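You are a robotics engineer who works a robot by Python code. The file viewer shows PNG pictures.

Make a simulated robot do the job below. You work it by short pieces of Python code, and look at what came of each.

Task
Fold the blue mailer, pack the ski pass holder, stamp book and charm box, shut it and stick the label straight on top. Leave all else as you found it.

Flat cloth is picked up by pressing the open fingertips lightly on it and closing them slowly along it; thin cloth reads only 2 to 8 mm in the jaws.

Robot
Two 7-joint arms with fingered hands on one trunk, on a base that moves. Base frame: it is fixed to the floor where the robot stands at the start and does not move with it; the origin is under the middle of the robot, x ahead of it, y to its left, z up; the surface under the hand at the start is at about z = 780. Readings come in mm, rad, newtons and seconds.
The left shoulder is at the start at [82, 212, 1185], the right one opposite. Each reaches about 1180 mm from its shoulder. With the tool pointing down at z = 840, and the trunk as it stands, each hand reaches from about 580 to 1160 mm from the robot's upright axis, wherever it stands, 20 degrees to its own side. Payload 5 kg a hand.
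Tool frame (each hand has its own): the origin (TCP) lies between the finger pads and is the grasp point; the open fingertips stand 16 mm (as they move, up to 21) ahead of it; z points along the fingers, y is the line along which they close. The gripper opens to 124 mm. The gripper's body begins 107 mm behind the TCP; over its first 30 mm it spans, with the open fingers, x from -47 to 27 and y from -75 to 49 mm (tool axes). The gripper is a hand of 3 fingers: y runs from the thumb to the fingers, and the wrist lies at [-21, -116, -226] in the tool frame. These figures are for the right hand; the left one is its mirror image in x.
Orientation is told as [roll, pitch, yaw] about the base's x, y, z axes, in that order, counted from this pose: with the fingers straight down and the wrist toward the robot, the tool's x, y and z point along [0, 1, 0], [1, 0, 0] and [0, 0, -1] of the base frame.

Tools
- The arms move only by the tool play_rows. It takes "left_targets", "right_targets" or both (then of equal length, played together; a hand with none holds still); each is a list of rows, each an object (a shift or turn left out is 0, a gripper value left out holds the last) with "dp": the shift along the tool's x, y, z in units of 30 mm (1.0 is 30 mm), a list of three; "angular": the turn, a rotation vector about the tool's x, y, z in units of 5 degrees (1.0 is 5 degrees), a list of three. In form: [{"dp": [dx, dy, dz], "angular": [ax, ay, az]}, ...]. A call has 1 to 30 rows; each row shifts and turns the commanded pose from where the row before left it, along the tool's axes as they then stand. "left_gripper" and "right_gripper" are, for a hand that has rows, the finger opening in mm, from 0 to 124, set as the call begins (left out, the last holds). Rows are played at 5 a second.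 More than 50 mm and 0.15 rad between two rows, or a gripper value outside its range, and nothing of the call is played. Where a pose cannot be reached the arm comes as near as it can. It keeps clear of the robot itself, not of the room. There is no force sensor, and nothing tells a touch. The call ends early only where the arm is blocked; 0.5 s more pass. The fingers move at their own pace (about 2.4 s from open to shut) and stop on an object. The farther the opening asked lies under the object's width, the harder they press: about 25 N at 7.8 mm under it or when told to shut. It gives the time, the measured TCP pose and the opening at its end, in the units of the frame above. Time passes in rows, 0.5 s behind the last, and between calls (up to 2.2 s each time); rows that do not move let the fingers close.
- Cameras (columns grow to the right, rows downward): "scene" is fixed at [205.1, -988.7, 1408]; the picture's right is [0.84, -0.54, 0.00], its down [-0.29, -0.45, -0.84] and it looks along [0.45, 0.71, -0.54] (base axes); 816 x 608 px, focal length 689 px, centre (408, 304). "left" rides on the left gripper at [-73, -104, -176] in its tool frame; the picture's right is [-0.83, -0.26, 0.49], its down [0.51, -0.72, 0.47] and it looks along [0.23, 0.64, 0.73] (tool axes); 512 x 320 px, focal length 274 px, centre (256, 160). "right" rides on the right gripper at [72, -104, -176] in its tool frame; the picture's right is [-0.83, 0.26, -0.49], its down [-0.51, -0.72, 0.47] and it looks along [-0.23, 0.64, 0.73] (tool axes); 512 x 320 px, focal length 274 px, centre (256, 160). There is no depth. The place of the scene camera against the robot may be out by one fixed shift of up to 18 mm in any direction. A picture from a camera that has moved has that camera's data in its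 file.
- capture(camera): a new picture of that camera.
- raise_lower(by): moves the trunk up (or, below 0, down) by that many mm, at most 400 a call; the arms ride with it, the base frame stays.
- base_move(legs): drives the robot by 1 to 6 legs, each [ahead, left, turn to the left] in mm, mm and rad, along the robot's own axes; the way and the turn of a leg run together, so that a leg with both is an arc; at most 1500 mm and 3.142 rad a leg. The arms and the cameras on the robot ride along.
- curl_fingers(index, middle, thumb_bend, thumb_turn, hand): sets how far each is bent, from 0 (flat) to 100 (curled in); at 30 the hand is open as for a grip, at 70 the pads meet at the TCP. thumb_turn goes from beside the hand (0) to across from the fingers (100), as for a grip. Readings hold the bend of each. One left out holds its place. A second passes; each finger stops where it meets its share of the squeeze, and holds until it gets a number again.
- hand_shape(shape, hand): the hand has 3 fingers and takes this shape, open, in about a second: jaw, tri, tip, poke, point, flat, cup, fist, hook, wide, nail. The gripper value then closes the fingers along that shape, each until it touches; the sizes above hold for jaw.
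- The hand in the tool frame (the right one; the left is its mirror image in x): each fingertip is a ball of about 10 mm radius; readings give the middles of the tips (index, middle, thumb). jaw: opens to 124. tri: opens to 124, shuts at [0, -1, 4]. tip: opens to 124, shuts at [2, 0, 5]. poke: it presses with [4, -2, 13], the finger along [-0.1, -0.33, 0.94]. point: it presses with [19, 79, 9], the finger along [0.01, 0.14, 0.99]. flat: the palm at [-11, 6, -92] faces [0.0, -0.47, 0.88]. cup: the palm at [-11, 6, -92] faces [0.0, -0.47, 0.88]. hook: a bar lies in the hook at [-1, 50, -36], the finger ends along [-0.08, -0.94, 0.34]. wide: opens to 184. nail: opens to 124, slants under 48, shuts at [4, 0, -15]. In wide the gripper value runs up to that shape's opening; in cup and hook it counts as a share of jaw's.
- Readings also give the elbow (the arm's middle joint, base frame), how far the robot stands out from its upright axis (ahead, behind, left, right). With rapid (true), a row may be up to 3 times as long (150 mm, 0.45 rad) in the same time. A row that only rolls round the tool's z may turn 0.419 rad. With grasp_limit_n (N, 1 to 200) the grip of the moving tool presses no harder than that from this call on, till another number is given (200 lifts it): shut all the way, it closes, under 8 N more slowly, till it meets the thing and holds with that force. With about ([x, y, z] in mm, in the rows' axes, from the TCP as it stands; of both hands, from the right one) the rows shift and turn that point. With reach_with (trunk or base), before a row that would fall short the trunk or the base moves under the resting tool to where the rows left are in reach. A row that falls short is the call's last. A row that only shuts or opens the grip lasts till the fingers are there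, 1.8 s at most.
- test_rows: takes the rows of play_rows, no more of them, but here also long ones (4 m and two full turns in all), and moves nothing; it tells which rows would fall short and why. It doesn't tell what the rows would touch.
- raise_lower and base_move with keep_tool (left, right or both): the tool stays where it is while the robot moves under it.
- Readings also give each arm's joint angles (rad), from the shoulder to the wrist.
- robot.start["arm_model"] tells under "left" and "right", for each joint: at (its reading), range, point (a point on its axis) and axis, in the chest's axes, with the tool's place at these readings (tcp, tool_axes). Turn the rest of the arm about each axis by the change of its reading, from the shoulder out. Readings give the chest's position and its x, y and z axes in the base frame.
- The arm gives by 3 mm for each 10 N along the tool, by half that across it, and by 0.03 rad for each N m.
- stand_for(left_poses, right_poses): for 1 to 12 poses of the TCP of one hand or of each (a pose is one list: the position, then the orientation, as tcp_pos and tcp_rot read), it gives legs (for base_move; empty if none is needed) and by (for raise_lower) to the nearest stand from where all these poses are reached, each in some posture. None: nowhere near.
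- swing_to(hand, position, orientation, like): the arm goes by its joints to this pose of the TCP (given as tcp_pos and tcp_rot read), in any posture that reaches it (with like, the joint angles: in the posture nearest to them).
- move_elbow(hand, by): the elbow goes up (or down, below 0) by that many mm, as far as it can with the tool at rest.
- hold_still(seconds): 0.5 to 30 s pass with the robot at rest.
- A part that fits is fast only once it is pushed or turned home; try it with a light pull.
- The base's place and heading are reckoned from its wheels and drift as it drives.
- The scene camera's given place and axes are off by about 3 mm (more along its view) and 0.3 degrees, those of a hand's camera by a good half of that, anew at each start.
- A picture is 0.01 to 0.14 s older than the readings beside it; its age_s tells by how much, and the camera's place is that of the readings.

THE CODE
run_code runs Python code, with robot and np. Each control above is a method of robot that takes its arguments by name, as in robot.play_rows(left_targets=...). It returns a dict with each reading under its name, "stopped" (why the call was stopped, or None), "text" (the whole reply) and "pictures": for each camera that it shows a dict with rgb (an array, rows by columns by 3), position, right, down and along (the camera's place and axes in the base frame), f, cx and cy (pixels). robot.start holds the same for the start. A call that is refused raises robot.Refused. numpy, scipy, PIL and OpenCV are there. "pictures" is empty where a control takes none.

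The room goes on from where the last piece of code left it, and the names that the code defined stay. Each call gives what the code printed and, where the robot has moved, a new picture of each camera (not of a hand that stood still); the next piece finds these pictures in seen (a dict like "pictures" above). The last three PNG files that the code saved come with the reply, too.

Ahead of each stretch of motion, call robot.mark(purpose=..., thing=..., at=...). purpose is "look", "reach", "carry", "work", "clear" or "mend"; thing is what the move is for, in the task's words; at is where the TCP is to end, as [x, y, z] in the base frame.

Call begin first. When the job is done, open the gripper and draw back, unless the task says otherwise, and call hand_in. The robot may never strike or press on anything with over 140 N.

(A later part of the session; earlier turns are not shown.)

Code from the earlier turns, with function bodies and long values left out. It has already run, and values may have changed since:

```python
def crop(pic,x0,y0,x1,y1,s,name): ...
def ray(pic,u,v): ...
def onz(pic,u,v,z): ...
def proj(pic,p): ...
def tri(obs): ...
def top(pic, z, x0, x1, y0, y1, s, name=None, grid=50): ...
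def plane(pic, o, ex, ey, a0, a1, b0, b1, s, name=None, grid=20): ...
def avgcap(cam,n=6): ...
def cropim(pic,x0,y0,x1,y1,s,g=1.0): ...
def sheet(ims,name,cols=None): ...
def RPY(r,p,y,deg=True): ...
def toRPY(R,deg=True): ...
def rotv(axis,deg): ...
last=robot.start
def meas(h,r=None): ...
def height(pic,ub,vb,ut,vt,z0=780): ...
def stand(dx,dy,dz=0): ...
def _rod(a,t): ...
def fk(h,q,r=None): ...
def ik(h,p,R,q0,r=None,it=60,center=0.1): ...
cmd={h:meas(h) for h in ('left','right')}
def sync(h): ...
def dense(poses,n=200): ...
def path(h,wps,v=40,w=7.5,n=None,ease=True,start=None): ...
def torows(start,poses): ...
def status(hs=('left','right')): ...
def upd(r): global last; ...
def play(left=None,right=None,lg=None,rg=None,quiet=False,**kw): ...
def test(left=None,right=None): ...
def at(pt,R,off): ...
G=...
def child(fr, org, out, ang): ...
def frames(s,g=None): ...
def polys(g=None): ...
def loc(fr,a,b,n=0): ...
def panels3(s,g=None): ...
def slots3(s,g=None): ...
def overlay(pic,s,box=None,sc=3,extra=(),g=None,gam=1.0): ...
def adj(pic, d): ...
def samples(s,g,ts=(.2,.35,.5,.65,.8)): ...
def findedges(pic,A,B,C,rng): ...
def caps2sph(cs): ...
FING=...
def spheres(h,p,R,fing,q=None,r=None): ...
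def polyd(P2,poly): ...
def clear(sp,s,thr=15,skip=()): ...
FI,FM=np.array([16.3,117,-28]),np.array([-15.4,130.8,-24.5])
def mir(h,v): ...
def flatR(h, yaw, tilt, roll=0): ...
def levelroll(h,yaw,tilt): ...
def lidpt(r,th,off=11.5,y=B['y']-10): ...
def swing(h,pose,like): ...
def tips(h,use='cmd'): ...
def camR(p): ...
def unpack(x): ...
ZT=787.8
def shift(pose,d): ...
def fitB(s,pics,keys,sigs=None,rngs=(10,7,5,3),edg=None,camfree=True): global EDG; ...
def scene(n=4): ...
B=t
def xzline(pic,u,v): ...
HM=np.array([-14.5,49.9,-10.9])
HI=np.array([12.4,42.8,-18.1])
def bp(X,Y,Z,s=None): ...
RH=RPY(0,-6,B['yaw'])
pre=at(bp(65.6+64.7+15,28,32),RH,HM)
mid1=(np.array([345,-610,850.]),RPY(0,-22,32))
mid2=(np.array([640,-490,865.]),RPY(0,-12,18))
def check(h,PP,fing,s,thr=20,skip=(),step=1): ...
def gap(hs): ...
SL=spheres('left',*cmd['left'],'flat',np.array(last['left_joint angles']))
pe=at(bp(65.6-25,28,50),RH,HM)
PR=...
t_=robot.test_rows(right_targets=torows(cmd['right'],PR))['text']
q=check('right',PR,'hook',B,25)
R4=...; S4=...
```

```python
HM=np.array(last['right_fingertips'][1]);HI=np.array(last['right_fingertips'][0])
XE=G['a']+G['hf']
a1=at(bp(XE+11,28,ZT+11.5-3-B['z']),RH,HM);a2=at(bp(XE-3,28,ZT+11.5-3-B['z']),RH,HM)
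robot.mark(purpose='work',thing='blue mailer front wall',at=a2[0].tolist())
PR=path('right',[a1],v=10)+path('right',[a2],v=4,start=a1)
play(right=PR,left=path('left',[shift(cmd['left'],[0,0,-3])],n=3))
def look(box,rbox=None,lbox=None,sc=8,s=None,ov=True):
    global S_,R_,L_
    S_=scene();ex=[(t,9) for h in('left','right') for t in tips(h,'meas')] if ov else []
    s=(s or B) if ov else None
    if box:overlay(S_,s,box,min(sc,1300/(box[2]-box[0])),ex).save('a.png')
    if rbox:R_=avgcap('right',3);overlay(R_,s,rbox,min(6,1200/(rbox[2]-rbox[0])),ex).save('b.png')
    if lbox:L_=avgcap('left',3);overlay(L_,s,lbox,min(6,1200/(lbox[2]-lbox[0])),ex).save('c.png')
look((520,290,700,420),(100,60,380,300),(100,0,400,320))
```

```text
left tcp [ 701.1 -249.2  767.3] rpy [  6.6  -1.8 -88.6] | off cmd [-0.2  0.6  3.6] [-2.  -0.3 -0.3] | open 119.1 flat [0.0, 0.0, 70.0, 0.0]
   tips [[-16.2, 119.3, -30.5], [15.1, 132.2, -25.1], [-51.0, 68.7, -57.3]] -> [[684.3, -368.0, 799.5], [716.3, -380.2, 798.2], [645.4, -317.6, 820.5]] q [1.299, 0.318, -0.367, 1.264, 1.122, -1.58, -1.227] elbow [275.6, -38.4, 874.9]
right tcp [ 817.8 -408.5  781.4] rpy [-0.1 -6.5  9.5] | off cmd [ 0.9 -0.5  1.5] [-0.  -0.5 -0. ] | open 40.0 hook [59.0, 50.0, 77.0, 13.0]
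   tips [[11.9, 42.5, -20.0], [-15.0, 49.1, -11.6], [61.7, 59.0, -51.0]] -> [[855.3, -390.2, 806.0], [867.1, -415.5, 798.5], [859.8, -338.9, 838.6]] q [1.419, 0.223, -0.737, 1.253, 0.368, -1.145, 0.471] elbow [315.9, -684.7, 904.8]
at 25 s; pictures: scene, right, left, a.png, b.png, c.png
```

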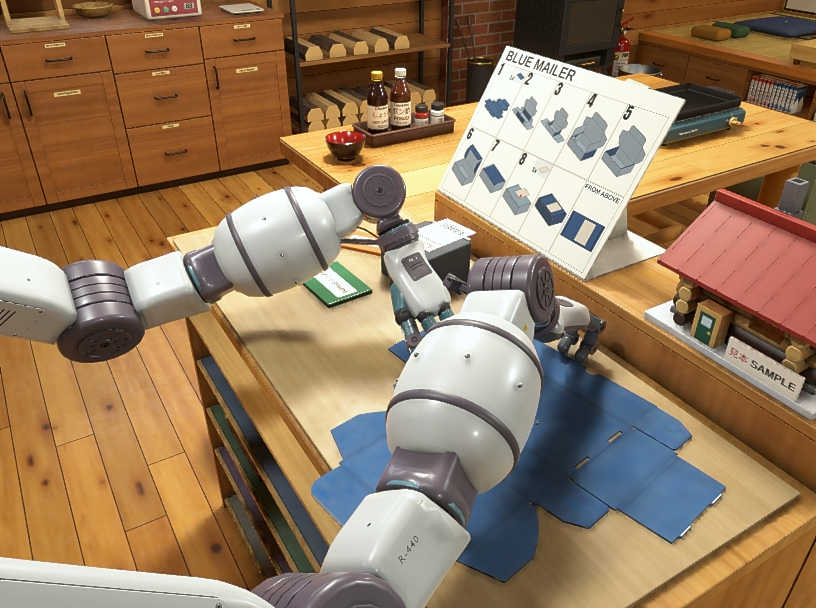

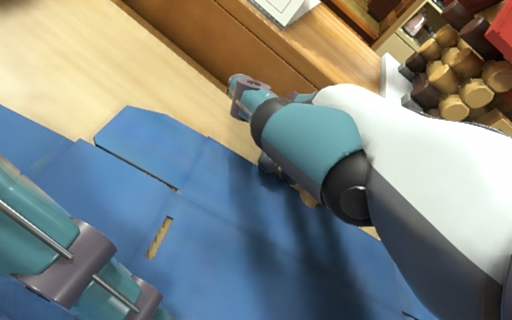

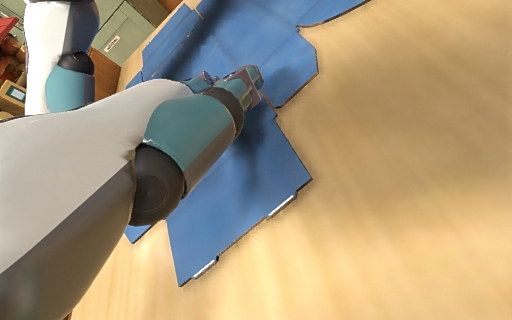

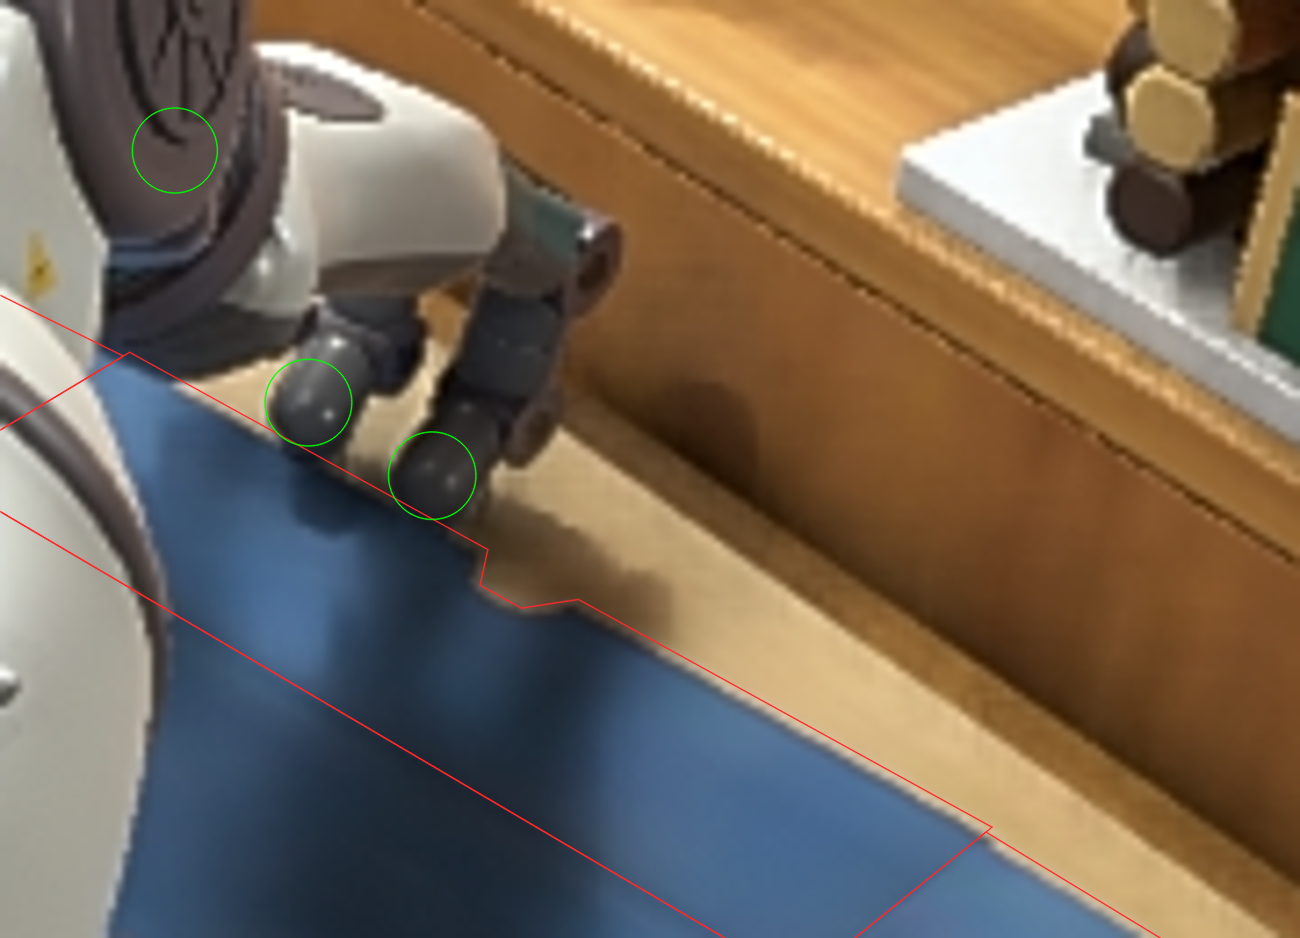

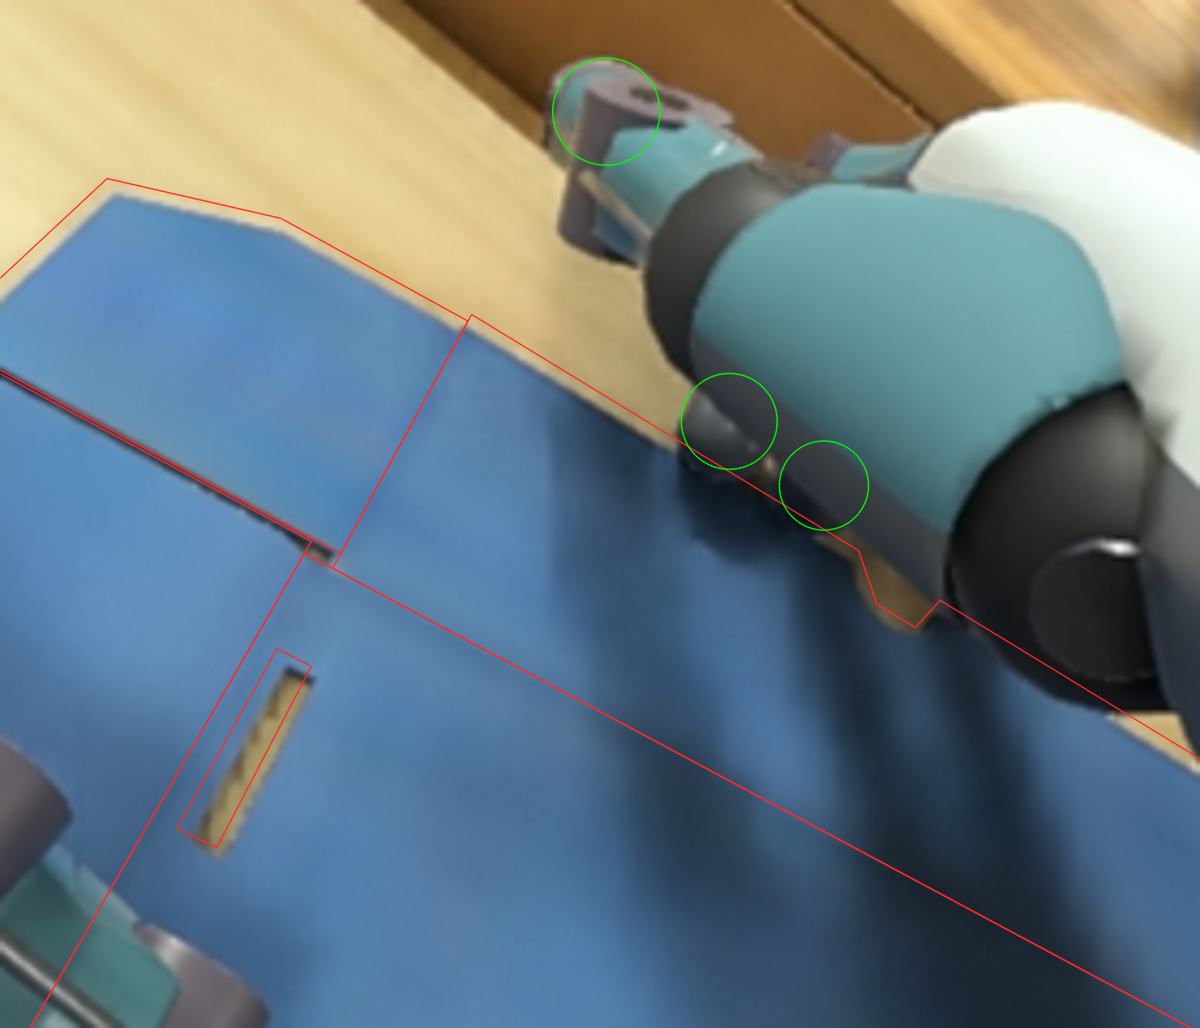

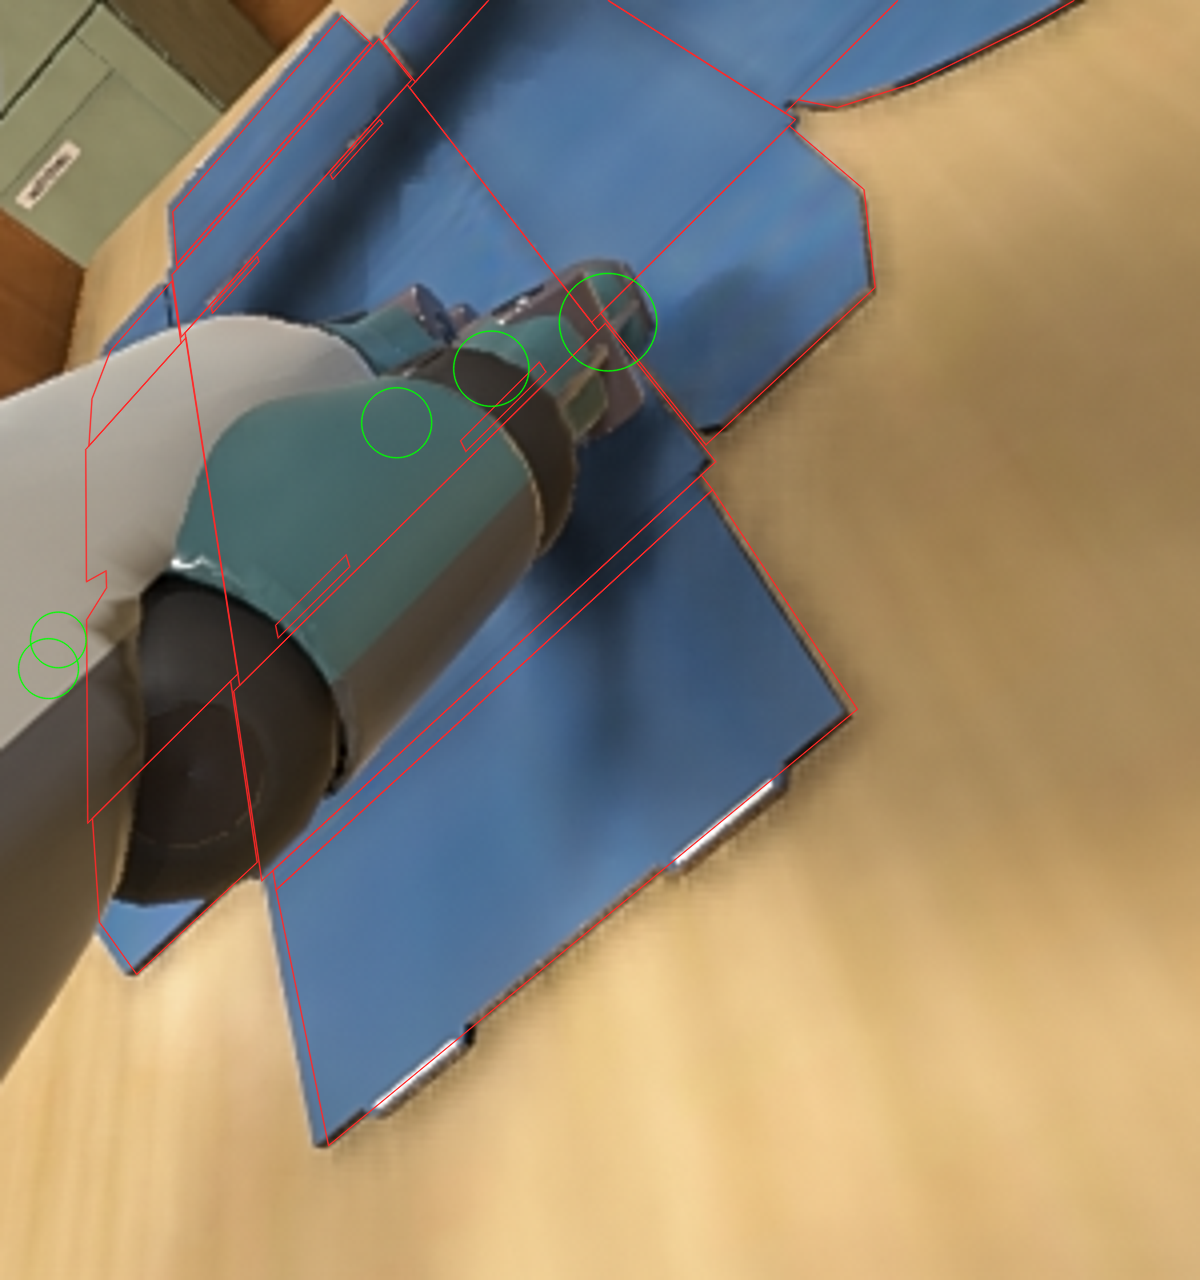

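```python
NAIL=HM+RH.T@(frames(B)['base'][1]*-3+np.array([0,0,-11.]))
def arcF(th,r,XC=G['a']-2.5,Y=28,R=RH,off=None):
    return at(bp(XC+r*np.cos(np.radians(th)),Y,-1+r*np.sin(np.radians(th))),R,NAIL if off is None else off)
print((cmd['right'][0]+RH@NAIL-bp(G['a']-2.5,28,-1))@np.array(frames(B)['base'][1:]).T)
PR=[arcF(th,r) for th,r in ((-1,60),(2,59.5),(6,59),(11,59),(17,59),(23,59),(28,59))]
play(right=PR)
look((520,290,700,420),(60,40,380,300))
```

```text
[61.2  0.  -3. ]
right tcp [ 807.2 -409.   810.6] rpy [-0.  -6.1  9.4] | off cmd [-0.7  0.5  0. ] [ 0.  -0.1 -0.1] | open 39.8 hook [59.0, 52.0, 77.0, 13.0]
   tips [[11.9, 42.5, -20.0], [-14.0, 46.0, -13.0], [61.7, 59.0, -51.0]] -> [[844.9, -390.7, 835.0], [853.3, -415.6, 828.4], [849.7, -339.4, 867.6]] q [1.428, 0.236, -0.723, 1.319, 0.379, -1.218, 0.478] elbow [316.8, -688.9, 907.5]
at 27 s; pictures: scene, right, a.png, b.png
```

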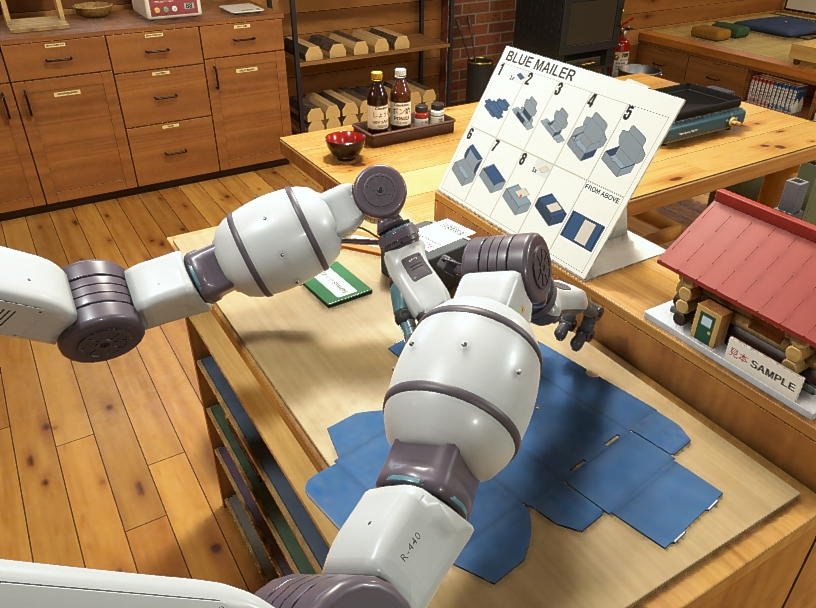

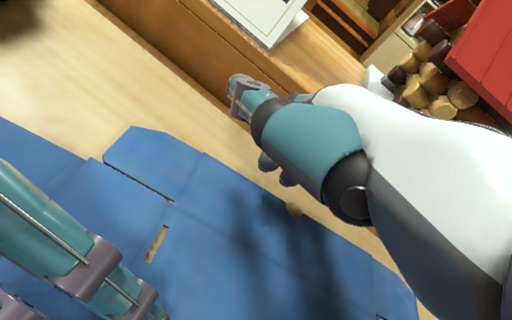

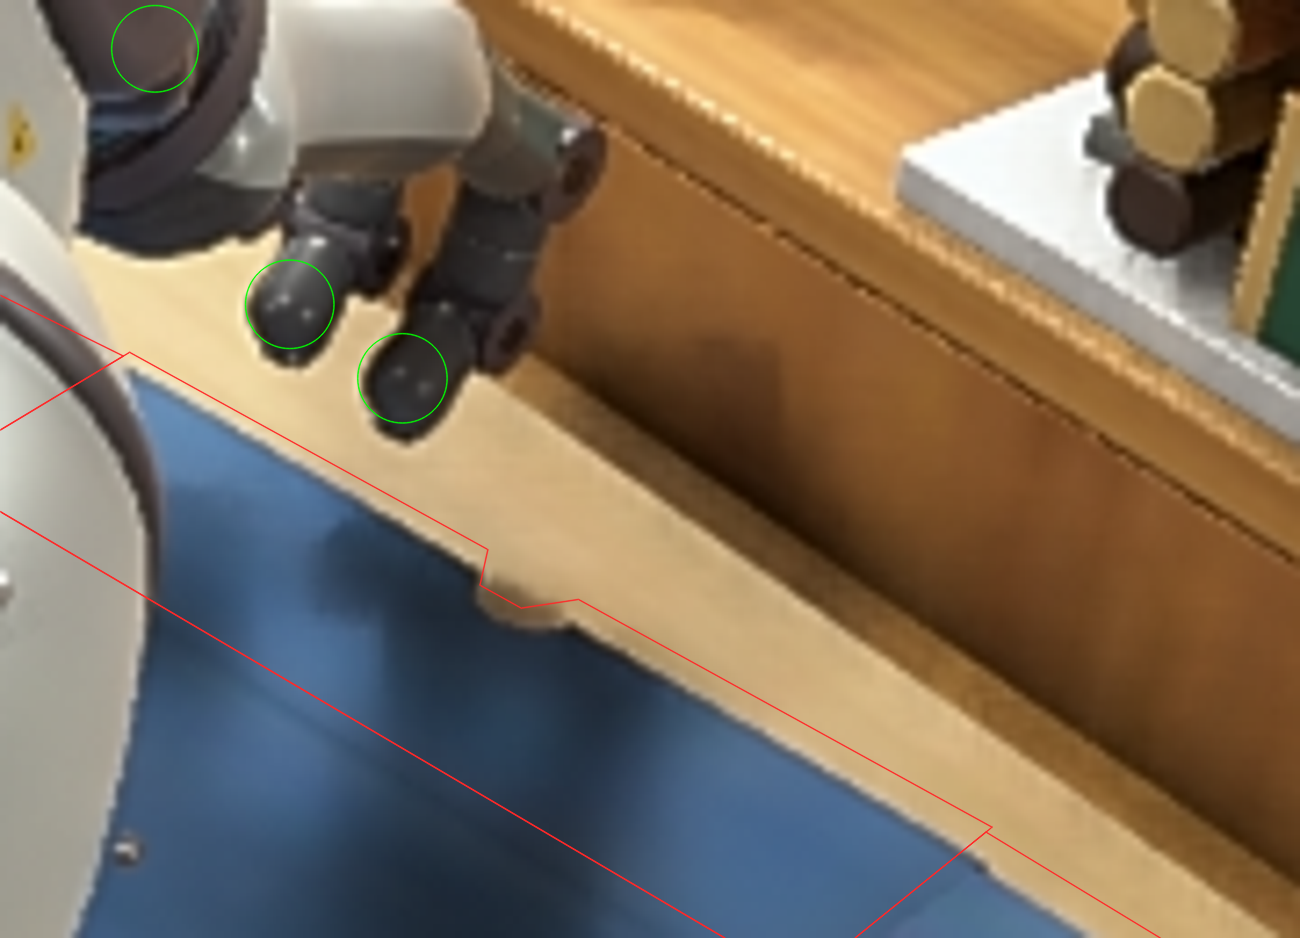

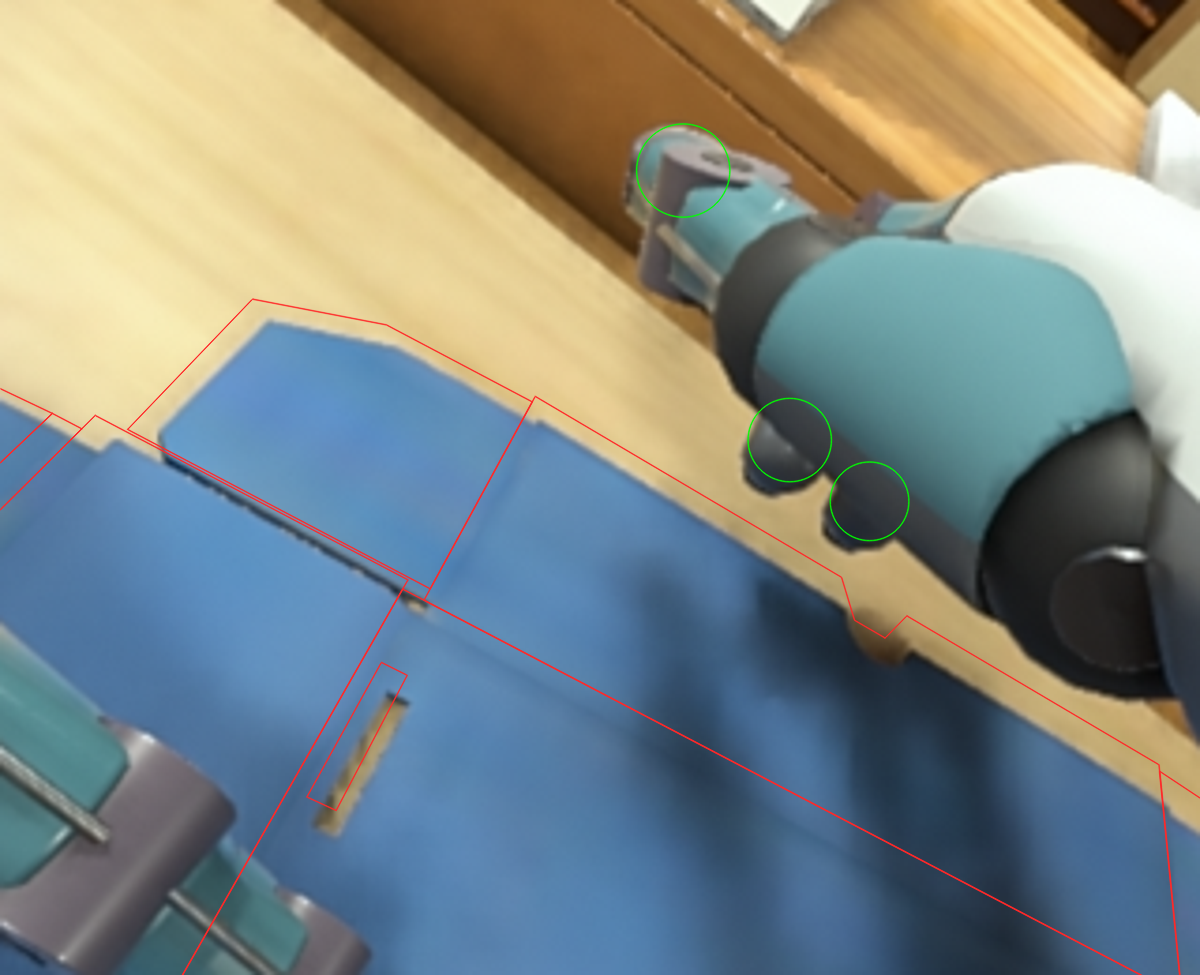

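```python
L_=avgcap('left',3)
t,ps=fitB(B,[S_,R_,L_],['x','y','yaw','F'],rngs=(12,8,5,3));print([ (p['position']-q['position']).round(1) for p,q in zip(ps,[S_,R_,L_])])
B=t;B['F']=0
def rel(p,s=None):
    F=frames(s or B)['base'];return (np.array(p)-F[0])@np.array(F[1:]).T
print(rel(tips('left','meas')),rel(tips('right','meas')))
overlay(ps[1],B,(60,40,380,300),4).save('a.png')
```

```text
fit [99, 36, 63] rms 0.17 {'x': 735.1, 'y': -465.6, 'yaw': 7.7, 'F': 0.2}
[array([0., 0., 0.]), array([-1. ,  0.6,  2.7]), array([-0.4, -0.4, -2.3])]
[[-38.9 101.9  10.8]
 [ -9.4  86.9   9.1]
 [-70.  157.5  31.7]] [[118.9  59.4  45.7]
 [123.9  33.6  39.1]
 [130.6 109.6  78.3]]
at 27 s; pictures: a.png
```

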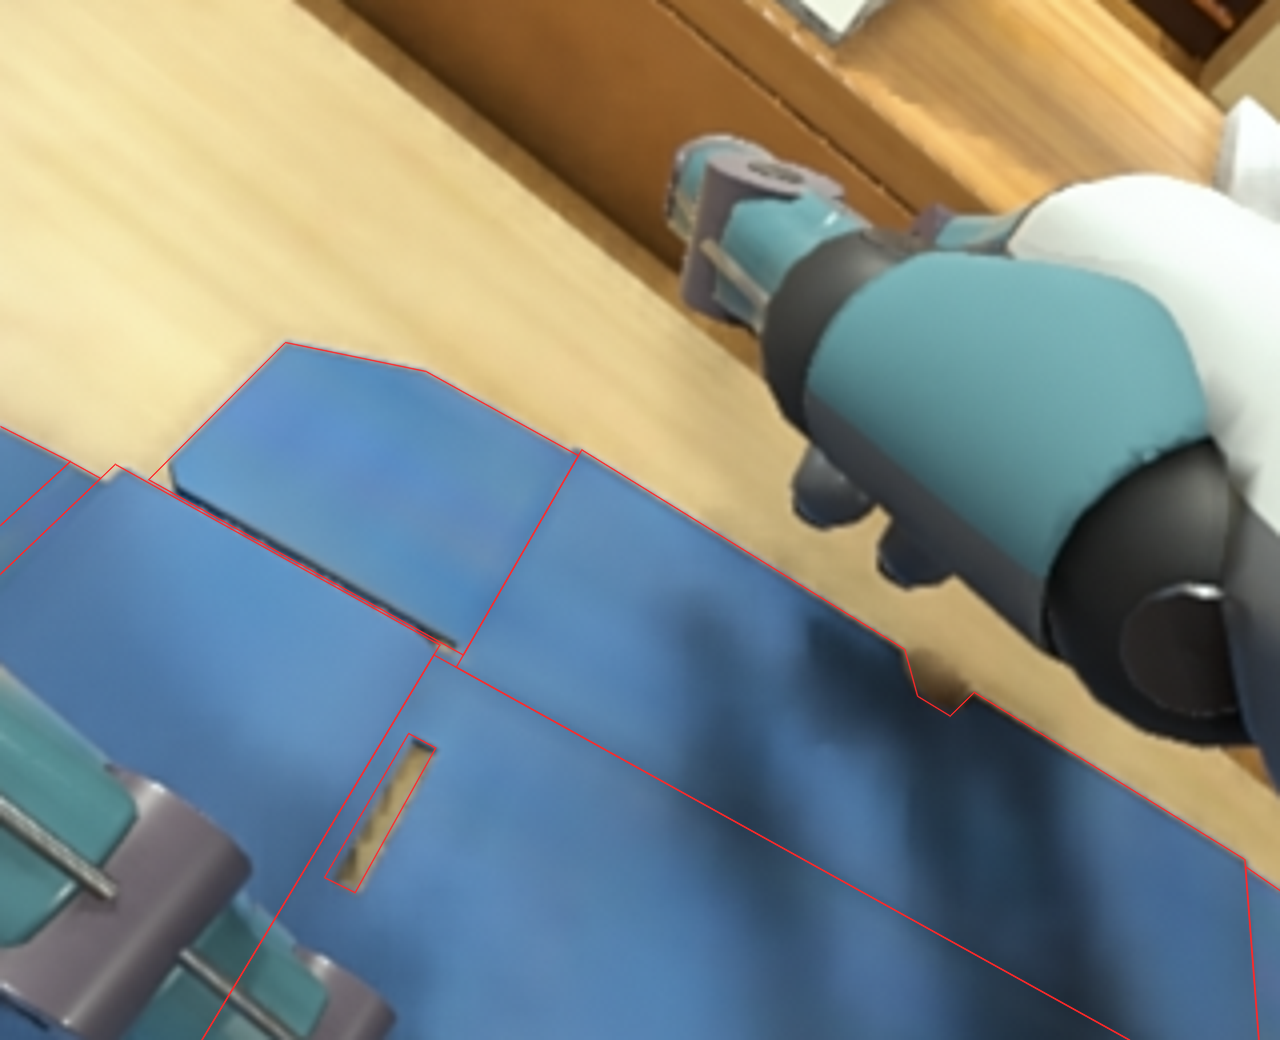

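```python
RH=RPY(0,-12,B['yaw']);ex_=frames(B)['base'][1]
HM=np.array([-14.5,46.5,-12.2]);NAIL=HM+RH.T@(ex_*-1.5+np.array([0,0,-11.5]))
YS=86
def nl(X,Z):return at(bp(X,YS,Z),RH,NAIL)
zm=ZT-B['z']
PR=path('right',[nl(XE+9,zm+12)],v=22)
seq=[nl(XE+7,zm+3),nl(XE+6,zm-3),nl(XE+3,zm-4.5),nl(XE-2,zm-4.5),nl(XE-6,zm-4.5),nl(XE-9,zm-3.5)]
seq+=[arcF(th,r,XC=G['a'],Y=YS,R=RH,off=NAIL) for th,r in ((1,55),(7,54.5),(14,54),(21,53.5),(28,53),(33,53))]
PR+=seq
q=check('right',PR,'hook',None,3)
print([gap((spheres('right',*p,'hook',ik('right',*p,q,center=0,it=15)[0]),SL)) for p in (PR[-8],PR[-1],arcF(125,55,XC=G['a'],Y=YS,R=RH,off=NAIL))])
```

```text
5 [ 815.5 -353.2  774.7] 0.0 {('middle', 'mat'): -2.1}
6 [ 812.5 -353.6  773.2] 0.0 {('index', 'mat'): 2.0, ('middle', 'mat'): -3.6}
7 [ 807.6 -354.3  773.2] 0.0 {('index', 'mat'): 2.0, ('middle', 'mat'): -3.6}
8 [ 803.6 -354.8  773.2] 0.0 {('index', 'mat'): 2.0, ('middle', 'mat'): -3.6}
9 [ 800.7 -355.3  774.2] 0.0 {('middle', 'mat'): -2.6}
10 [ 799.9 -355.4  779.2] 0.0 {('middle', 'mat'): 2.4}
[(31.0, 'thumb', 'palm'), (43.3, 'thumb', 'palm'), (26.8, 'thumb', 'palm')]
at 27 s; pictures: none, as the robot has not moved
```

```python
robot.mark(purpose='work',thing='blue mailer front wall',at=PR[-1][0].tolist())
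play(right=PR,left=path('left',[shift(cmd['left'],[1,0,-4])],n=3))
look((500,270,700,420),(40,40,380,300))
```

```text
left tcp [ 700.4 -250.4  765.9] rpy [  7.   -2.5 -89.7] | off cmd [-1.9 -0.6  6.2] [-2.7 -0.7 -1.3] | open 119.1 flat [0.0, 0.0, 70.0, 0.0]
   tips [[-16.0, 117.8, -30.0], [15.8, 131.5, -24.5], [-51.0, 68.7, -57.3]] -> [[681.5, -367.0, 798.9], [713.9, -380.5, 797.9], [643.2, -317.1, 819.5]] q [1.297, 0.316, -0.363, 1.257, 1.134, -1.58, -1.25] elbow [273.8, -38.2, 874.7]
right tcp [ 790.1 -355.8  807.3] rpy [  0.1 -12.1   7.8] | off cmd [0.6 1.  0.2] [ 0.1 -0.1  0.1] | open 40.0 hook [59.0, 52.0, 77.0, 13.0]
   tips [[11.9, 42.5, -20.0], [-15.0, 44.8, -11.5], [61.7, 59.0, -51.0]] -> [[825.5, -338.9, 835.8], [833.2, -365.0, 827.9], [828.2, -288.3, 869.6]] q [1.368, 0.19, -0.756, 1.398, 0.215, -1.183, 0.607] elbow [301.4, -664.6, 882.5]
at 31 s; pictures: scene, right, a.png, b.png
```

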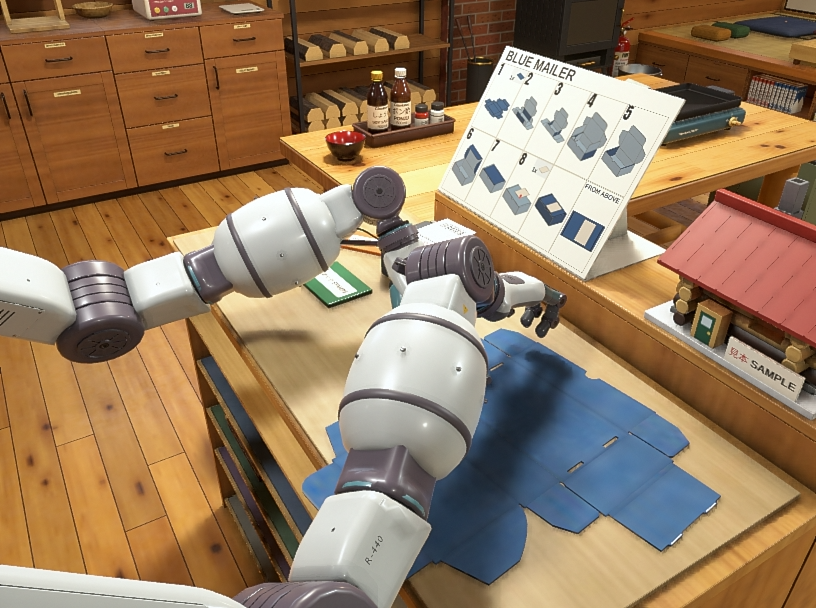

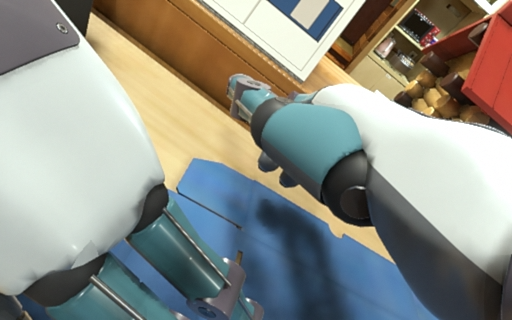

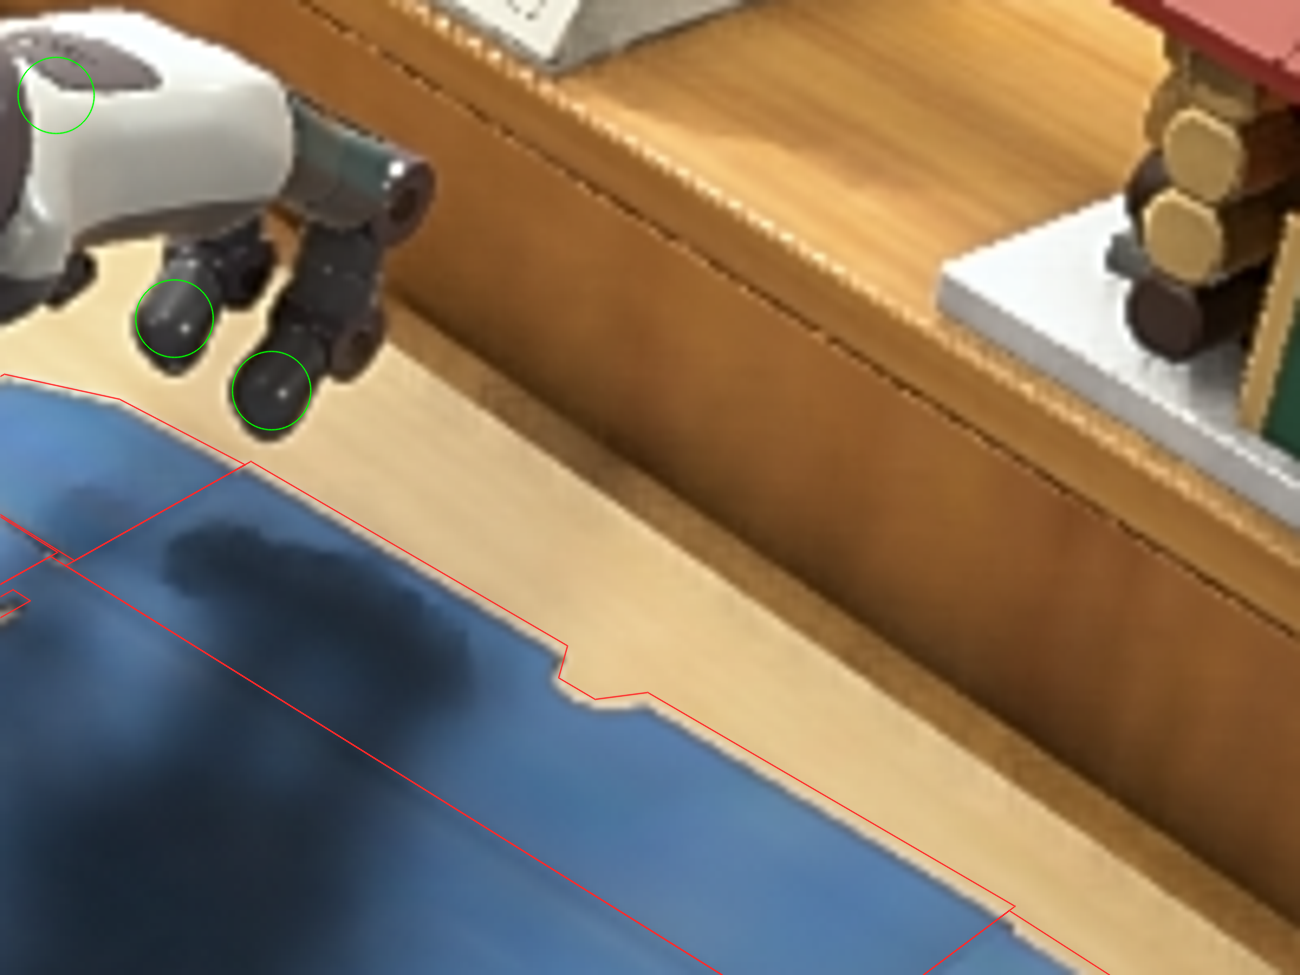

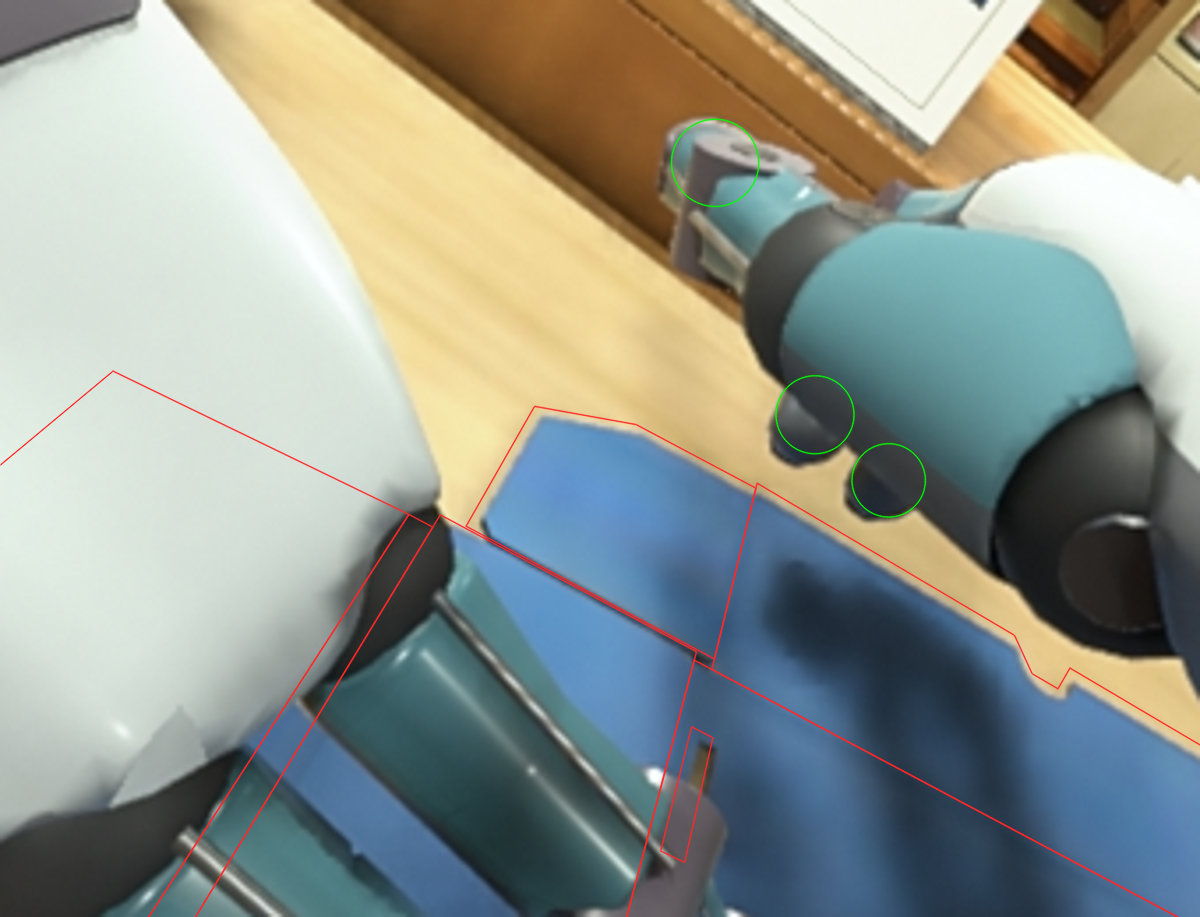

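```python
L_=avgcap('left',3)
t,ps=fitB(B,[S_,R_,L_],['x','y','yaw','F'],rngs=(10,7,5,3));print([ (p['position']-q['position']).round(1) for p,q in zip(ps,[S_,R_,L_])])
B=t;B['F']=0
def tilted(s,phi):
    # base raised by phi about the front crease, front wall flat on the mat
    t=dict(s);ex=frames(s)['base'][1];cr=np.array([s['x'],s['y'],s['z']])+ex*G['a']
    o=cr+G['a']*(-ex*np.cos(np.radians(phi))+np.array([0,0,np.sin(np.radians(phi))]))
    t.update(x=o[0],y=o[1],z=o[2],ry=phi,F=phi);return t
Bn=dict(B);Bn.update(x=631,y=-466,yaw=2)
FMl=mir('left',FM)
for yaw,tilt,roll,X in ((-100,28,7,113),(-105,28,7,113),(-100,28,-15,100),(-108,28,-10,100)):
    R=flatR('left',yaw+Bn['yaw'],tilt,roll);p,R=at(bp(X,80,9.5,Bn),R,FMl);q,e=ik('left',p,R,np.array(last['left_joint angles']),center=0)
    print(yaw,roll,q.round(2).tolist(),round(e,1),rel(p+np.array([mir('left',FI),FMl,[-51,68.7,-57.3]])@R.T,Bn).round().tolist())
    for phi in (45,55,65,75):print('  ',phi,clear(spheres('left',p,R,'flat',q),tilted(Bn,phi),10,skip=('mat','table','F','FE+')))
```

```text
fit [122, 24, 63] rms 0.17 {'x': 732.1, 'y': -466.1, 'yaw': 7.0, 'F': -0.6}
[array([0., 0., 0.]), array([-0.1,  0.8,  0.2]), array([-1.6, -0.5, -0.8])]
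-100 7 [1.51, 0.24, -0.45, 0.89, 1.16, -1.64, -1.53] 0.0 [[85.0, 101.0, 10.0], [113.0, 80.0, 10.0], [60.0, 156.0, 35.0]]
   45 {}
   55 {('thumb', 'O+'): 6.1}
   65 {('thumb', 'O+'): 0.2, ('thumb', 'R+'): 7.0, ('thumb', 'I+'): 9.2}
   75 {('thumb', 'O+'): -5.9, ('thumb', 'R+'): 0.4, ('thumb', 'I+'): 2.3}
-105 7 [1.58, 0.21, -0.48, 0.76, 1.17, -1.67, -1.66] 0.0 [[87.0, 103.0, 10.0], [113.0, 80.0, 10.0], [66.0, 161.0, 35.0]]
   45 {}
   55 {}
   65 {('thumb', 'O+'): 6.4}
   75 {('thumb', 'O+'): 0.6, ('thumb', 'R+'): 5.8, ('thumb', 'I+'): 8.2}
-100 -15 [1.54, 0.22, -0.44, 0.83, 1.17, -1.79, -1.21] 0.0 [[71.0, 95.0, 20.0], [100.0, 80.0, 10.0], [46.0, 144.0, 57.0]]
   45 {('index', 'base'): 8.0}
   55 {('index', 'base'): 5.9, ('thumb', 'O+'): 8.0}
   65 {('index', 'base'): 3.2, ('index', 'O+'): 7.3, ('thumb', 'O+'): -2.3, ('thumb', 'R+'): 8.6}
   75 {('index', 'base'): 0.2, ('index', 'O+'): 3.6, ('thumb', 'O+'): -10.4, ('thumb', 'R+'): -2.5, ('thumb', 'I+'): -0.7}
-108 -10 [1.64, 0.18, -0.5, 0.62, 1.17, -1.79, -1.49] 0.0 [[73.0, 100.0, 18.0], [100.0, 80.0, 10.0], [55.0, 154.0, 52.0]]
   45 {('index', 'base'): 8.1, ('index', 'O+'): 10.0}
   55 {('index', 'base'): 6.5, ('index', 'O+'): 8.6}
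   65 {('index', 'base'): 4.5, ('index', 'O+'): 6.8, ('thumb', 'O+'): 3.7}
   75 {('index', 'base'): 2.0, ('index', 'O+'): 4.6, ('thumb', 'O+'): -5.5, ('thumb', 'R+'): 3.4, ('thumb', 'I+'): 5.9}
at 31 s; pictures: none, as the robot has not moved
```

```python
RH=RPY(0,-12,B['yaw']-2);YS=-48
s1=at(bp(XE+12,YS,zm+12),RH,NAIL);s2=at(bp(XE+7,YS,zm-1.5),RH,NAIL);s3=shift(s2,[-110,-3,0])
PR=path('right',[at(bp(XE+8,10,zm+26),RH,NAIL),s1],v=40)+path('right',[s2],v=7,start=s1,ease=False)+path('right',[s3],v=20,start=s2)
q=check('right',PR,'hook',None,12,skip=('mat','table'))
RL2=flatR('left',-105+Bn['yaw'],28,7);hovL=at(bp(113,80,10+22,Bn),RL2,FMl)
PL=path('left',[shift(cmd['left'],[0,3,32]),hovL],v=20,w=5)
print(len(PR),len(PL),[gap((spheres('right',*PR[i],'hook'),spheres('left',*PL[min(i,len(PL)-1)],'flat'))) for i in range(0,len(PR),2)])
test(left=PL,right=PR)
robot.mark(purpose='carry',thing='blue mailer',at=s3[0].tolist())
play(left=PL,right=PR)
S_=scene();R_=avgcap('right',3);L_=avgcap('left',3)
t,ps=fitB(Bn,[S_,R_,L_],['x','y','yaw'],rngs=(25,18,12,7,5,3))
overlay(ps[0],t,(240,280,760,608),2.5).save('a.png')
```

```text
15 7 [(55.4, 'thumb', 'palm'), (82.2, 'thumb', 'middle'), (96.1, 'thumb', 'middle'), (79.7, 'thumb', 'middle'), (71.3, 'thumb', 'middle'), (52.5, 'thumb', 'middle'), (39.9, 'thumb', 'middle'), (30.3, 'thumb', 'middle')]
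left 7 every row is in reach
left fingertips at the last pose, as now bent (base frame): [[715.0, -360.0, 823.0], [742.0, -381.0, 821.0], [692.0, -302.0, 847.0]]
right 15 every row is in reach
right fingertips at the last pose, as now bent (base frame): [[757.0, -474.0, 804.0], [765.0, -500.0, 797.0], [763.0, -423.0, 838.0]]
left tcp [ 765.2 -252.5  796. ] rpy [   6.3    0.1 -106.3] | off cmd [-0.5  0.4  0.3] [-0.1 -0.1 -0. ] | open 119.1 flat [0.0, 0.0, 70.0, 0.0]
   tips [[-16.0, 118.3, -30.0], [15.4, 131.1, -24.6], [-51.0, 68.7, -57.3]] -> [[713.6, -360.7, 823.8], [740.5, -381.9, 821.9], [691.2, -302.6, 847.2]] q [1.581, 0.223, -0.461, 0.805, 1.173, -1.698, -1.625] elbow [359.3, -87.8, 973.0]
right tcp [ 722.3 -489.1  776.6] rpy [ -0.2 -12.3   5.2] | off cmd [0.6 0.1 0.4] [-0.1 -0.3  0.2] | open 40.0 hook [59.0, 52.0, 77.0, 13.0]
   tips [[11.9, 42.5, -20.0], [-13.5, 45.7, -12.4], [61.7, 59.0, -51.0]] -> [[758.3, -473.8, 805.1], [765.4, -498.7, 798.5], [763.3, -423.2, 838.8]] q [1.194, 0.442, -0.684, 1.681, 0.265, -1.199, 0.625] elbow [224.1, -782.7, 848.6]
fit [97, 24, 10] rms 0.2 {'x': 628.1, 'y': -460.9, 'yaw': 5.1}
at 35 s; pictures: scene, right, left, a.png
```

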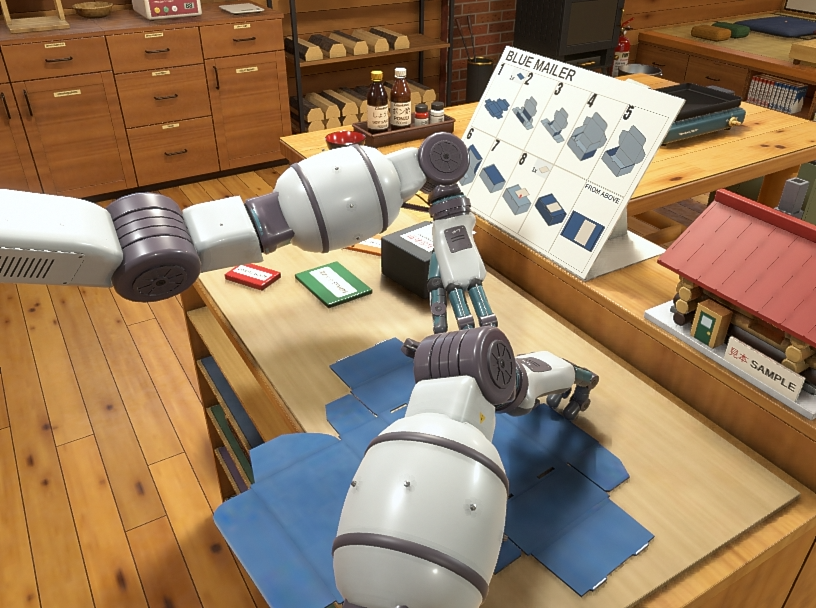

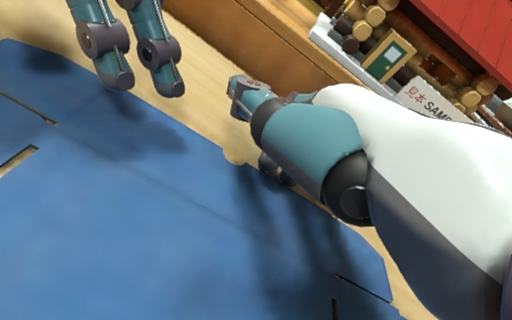

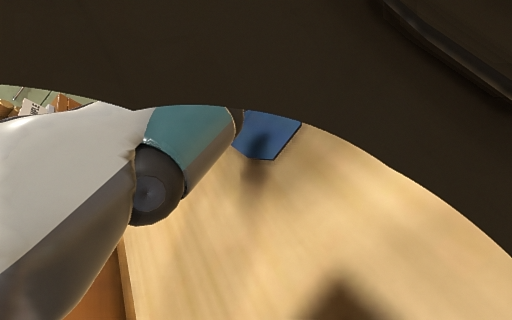

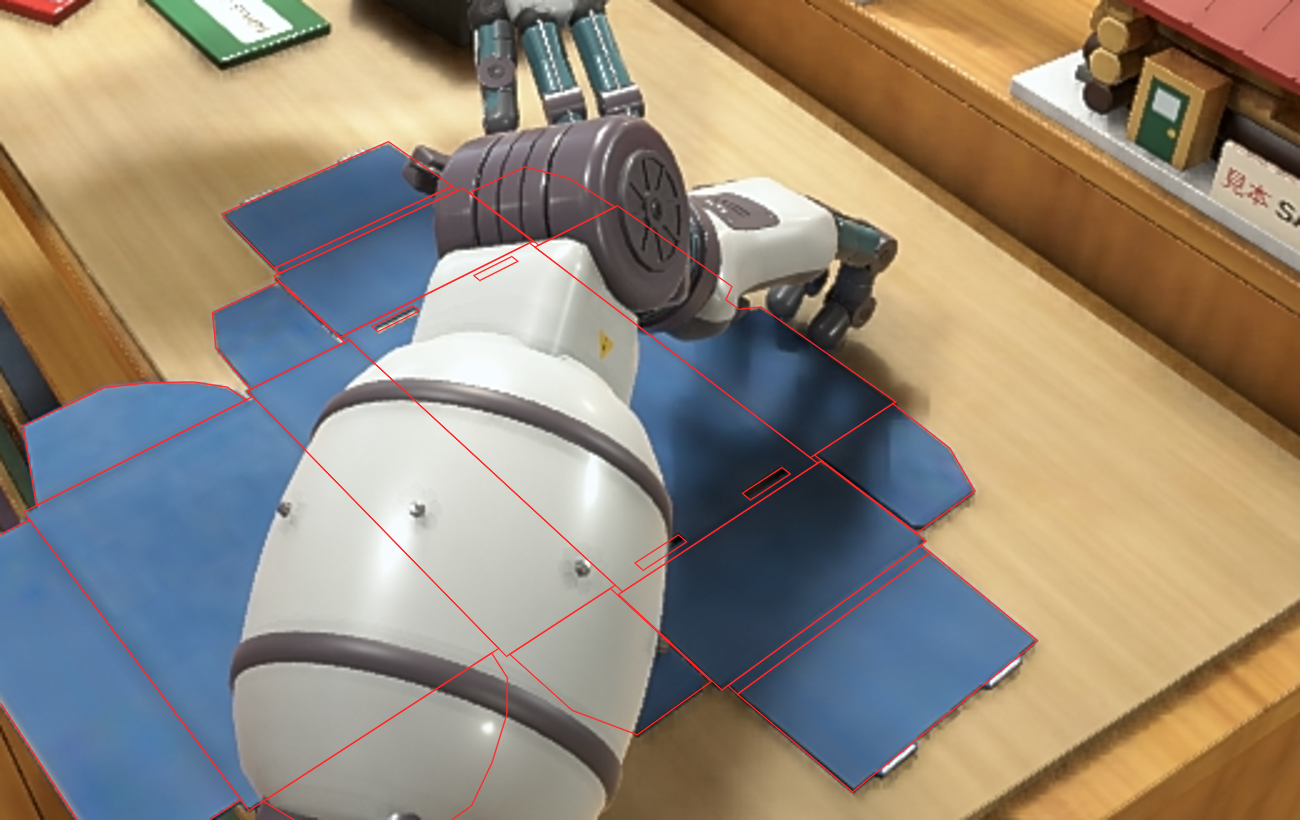

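```python
B=t
RL2=flatR('left',-104+B['yaw'],28,7);hL=at(bp(113,80,9.5-9),RL2,FMl)
PL=path('left',[shift(hL,[0,0,16]),hL],v=7)
R0_=flatR('right',22,-8,0);u0=at([421,-468,768],R0_,FM);print(u0[0],toRPY(R0_),rel([421,-468,768]))
PR=path('right',[shift(cmd['right'],[2,-8,35]),(np.array([560,-610,835.]),RPY(0,-22,28)),(np.array([365,-680,785.]),RPY(0,-31,42)),(np.array([262,-655,680.]),RPY(0,-35,38)),shift(u0,[0,0,-4])],v=45)
test(left=PL,right=PR);q=check('right',PR,'hook',B,25);print(q,fk('right',q)[2][3])
print(clear(spheres('right',*u0,'flat',q),B,30))
```

```text
[ 330.5 -488.   671.3] [  0. -36.  22.] [-206.9   11.5  -21.3]
left 8 every row is in reach
left fingertips at the last pose, as now bent (base frame): [[705.0, -351.0, 791.0], [734.0, -370.0, 789.0], [679.0, -295.0, 816.0]]
right 19 every row is in reach
right fingertips at the last pose, as now bent (base frame): [[346.0, -469.0, 708.0], [364.0, -490.0, 704.0], [324.0, -424.0, 743.0]]
0 [ 723.6 -493.2  800.3] 0.0 {('middle', 'F'): 23.1, ('middle', 'mat'): 23.5}
15 [ 278.6 -583.7  669.9] 0.0 {('middle', 'T'): 23.4}
16 [ 296.6 -543.   668.1] 0.0 {('middle', 'T'): 23.5, ('palm', 'T'): 23.2}
17 [ 319.1 -504.5  667.4] 0.0 {('index', 'T'): 24.8, ('middle', 'T'): 23.2, ('palm', 'T'): 15.8}
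18 [ 330.5 -488.   667.3] 0.0 {('index', 'T'): 24.5, ('middle', 'T'): 23.3, ('palm', 'T'): 15.8}
[-0.   0.3 -0.2  2.3  0.2 -0.4 -0. ] [-285.8 -748.7  787.5]
{('index', 'L'): 15.0, ('middle', 'L'): 9.7, ('index', 'T'): 17.6, ('middle', 'T'): 15.4, ('thumb', 'T'): 18.8, ('palm', 'T'): 11.8, ('middle', 'mat'): 22.0, ('middle', 'table'): 15.0}
at 35 s; pictures: scene
```

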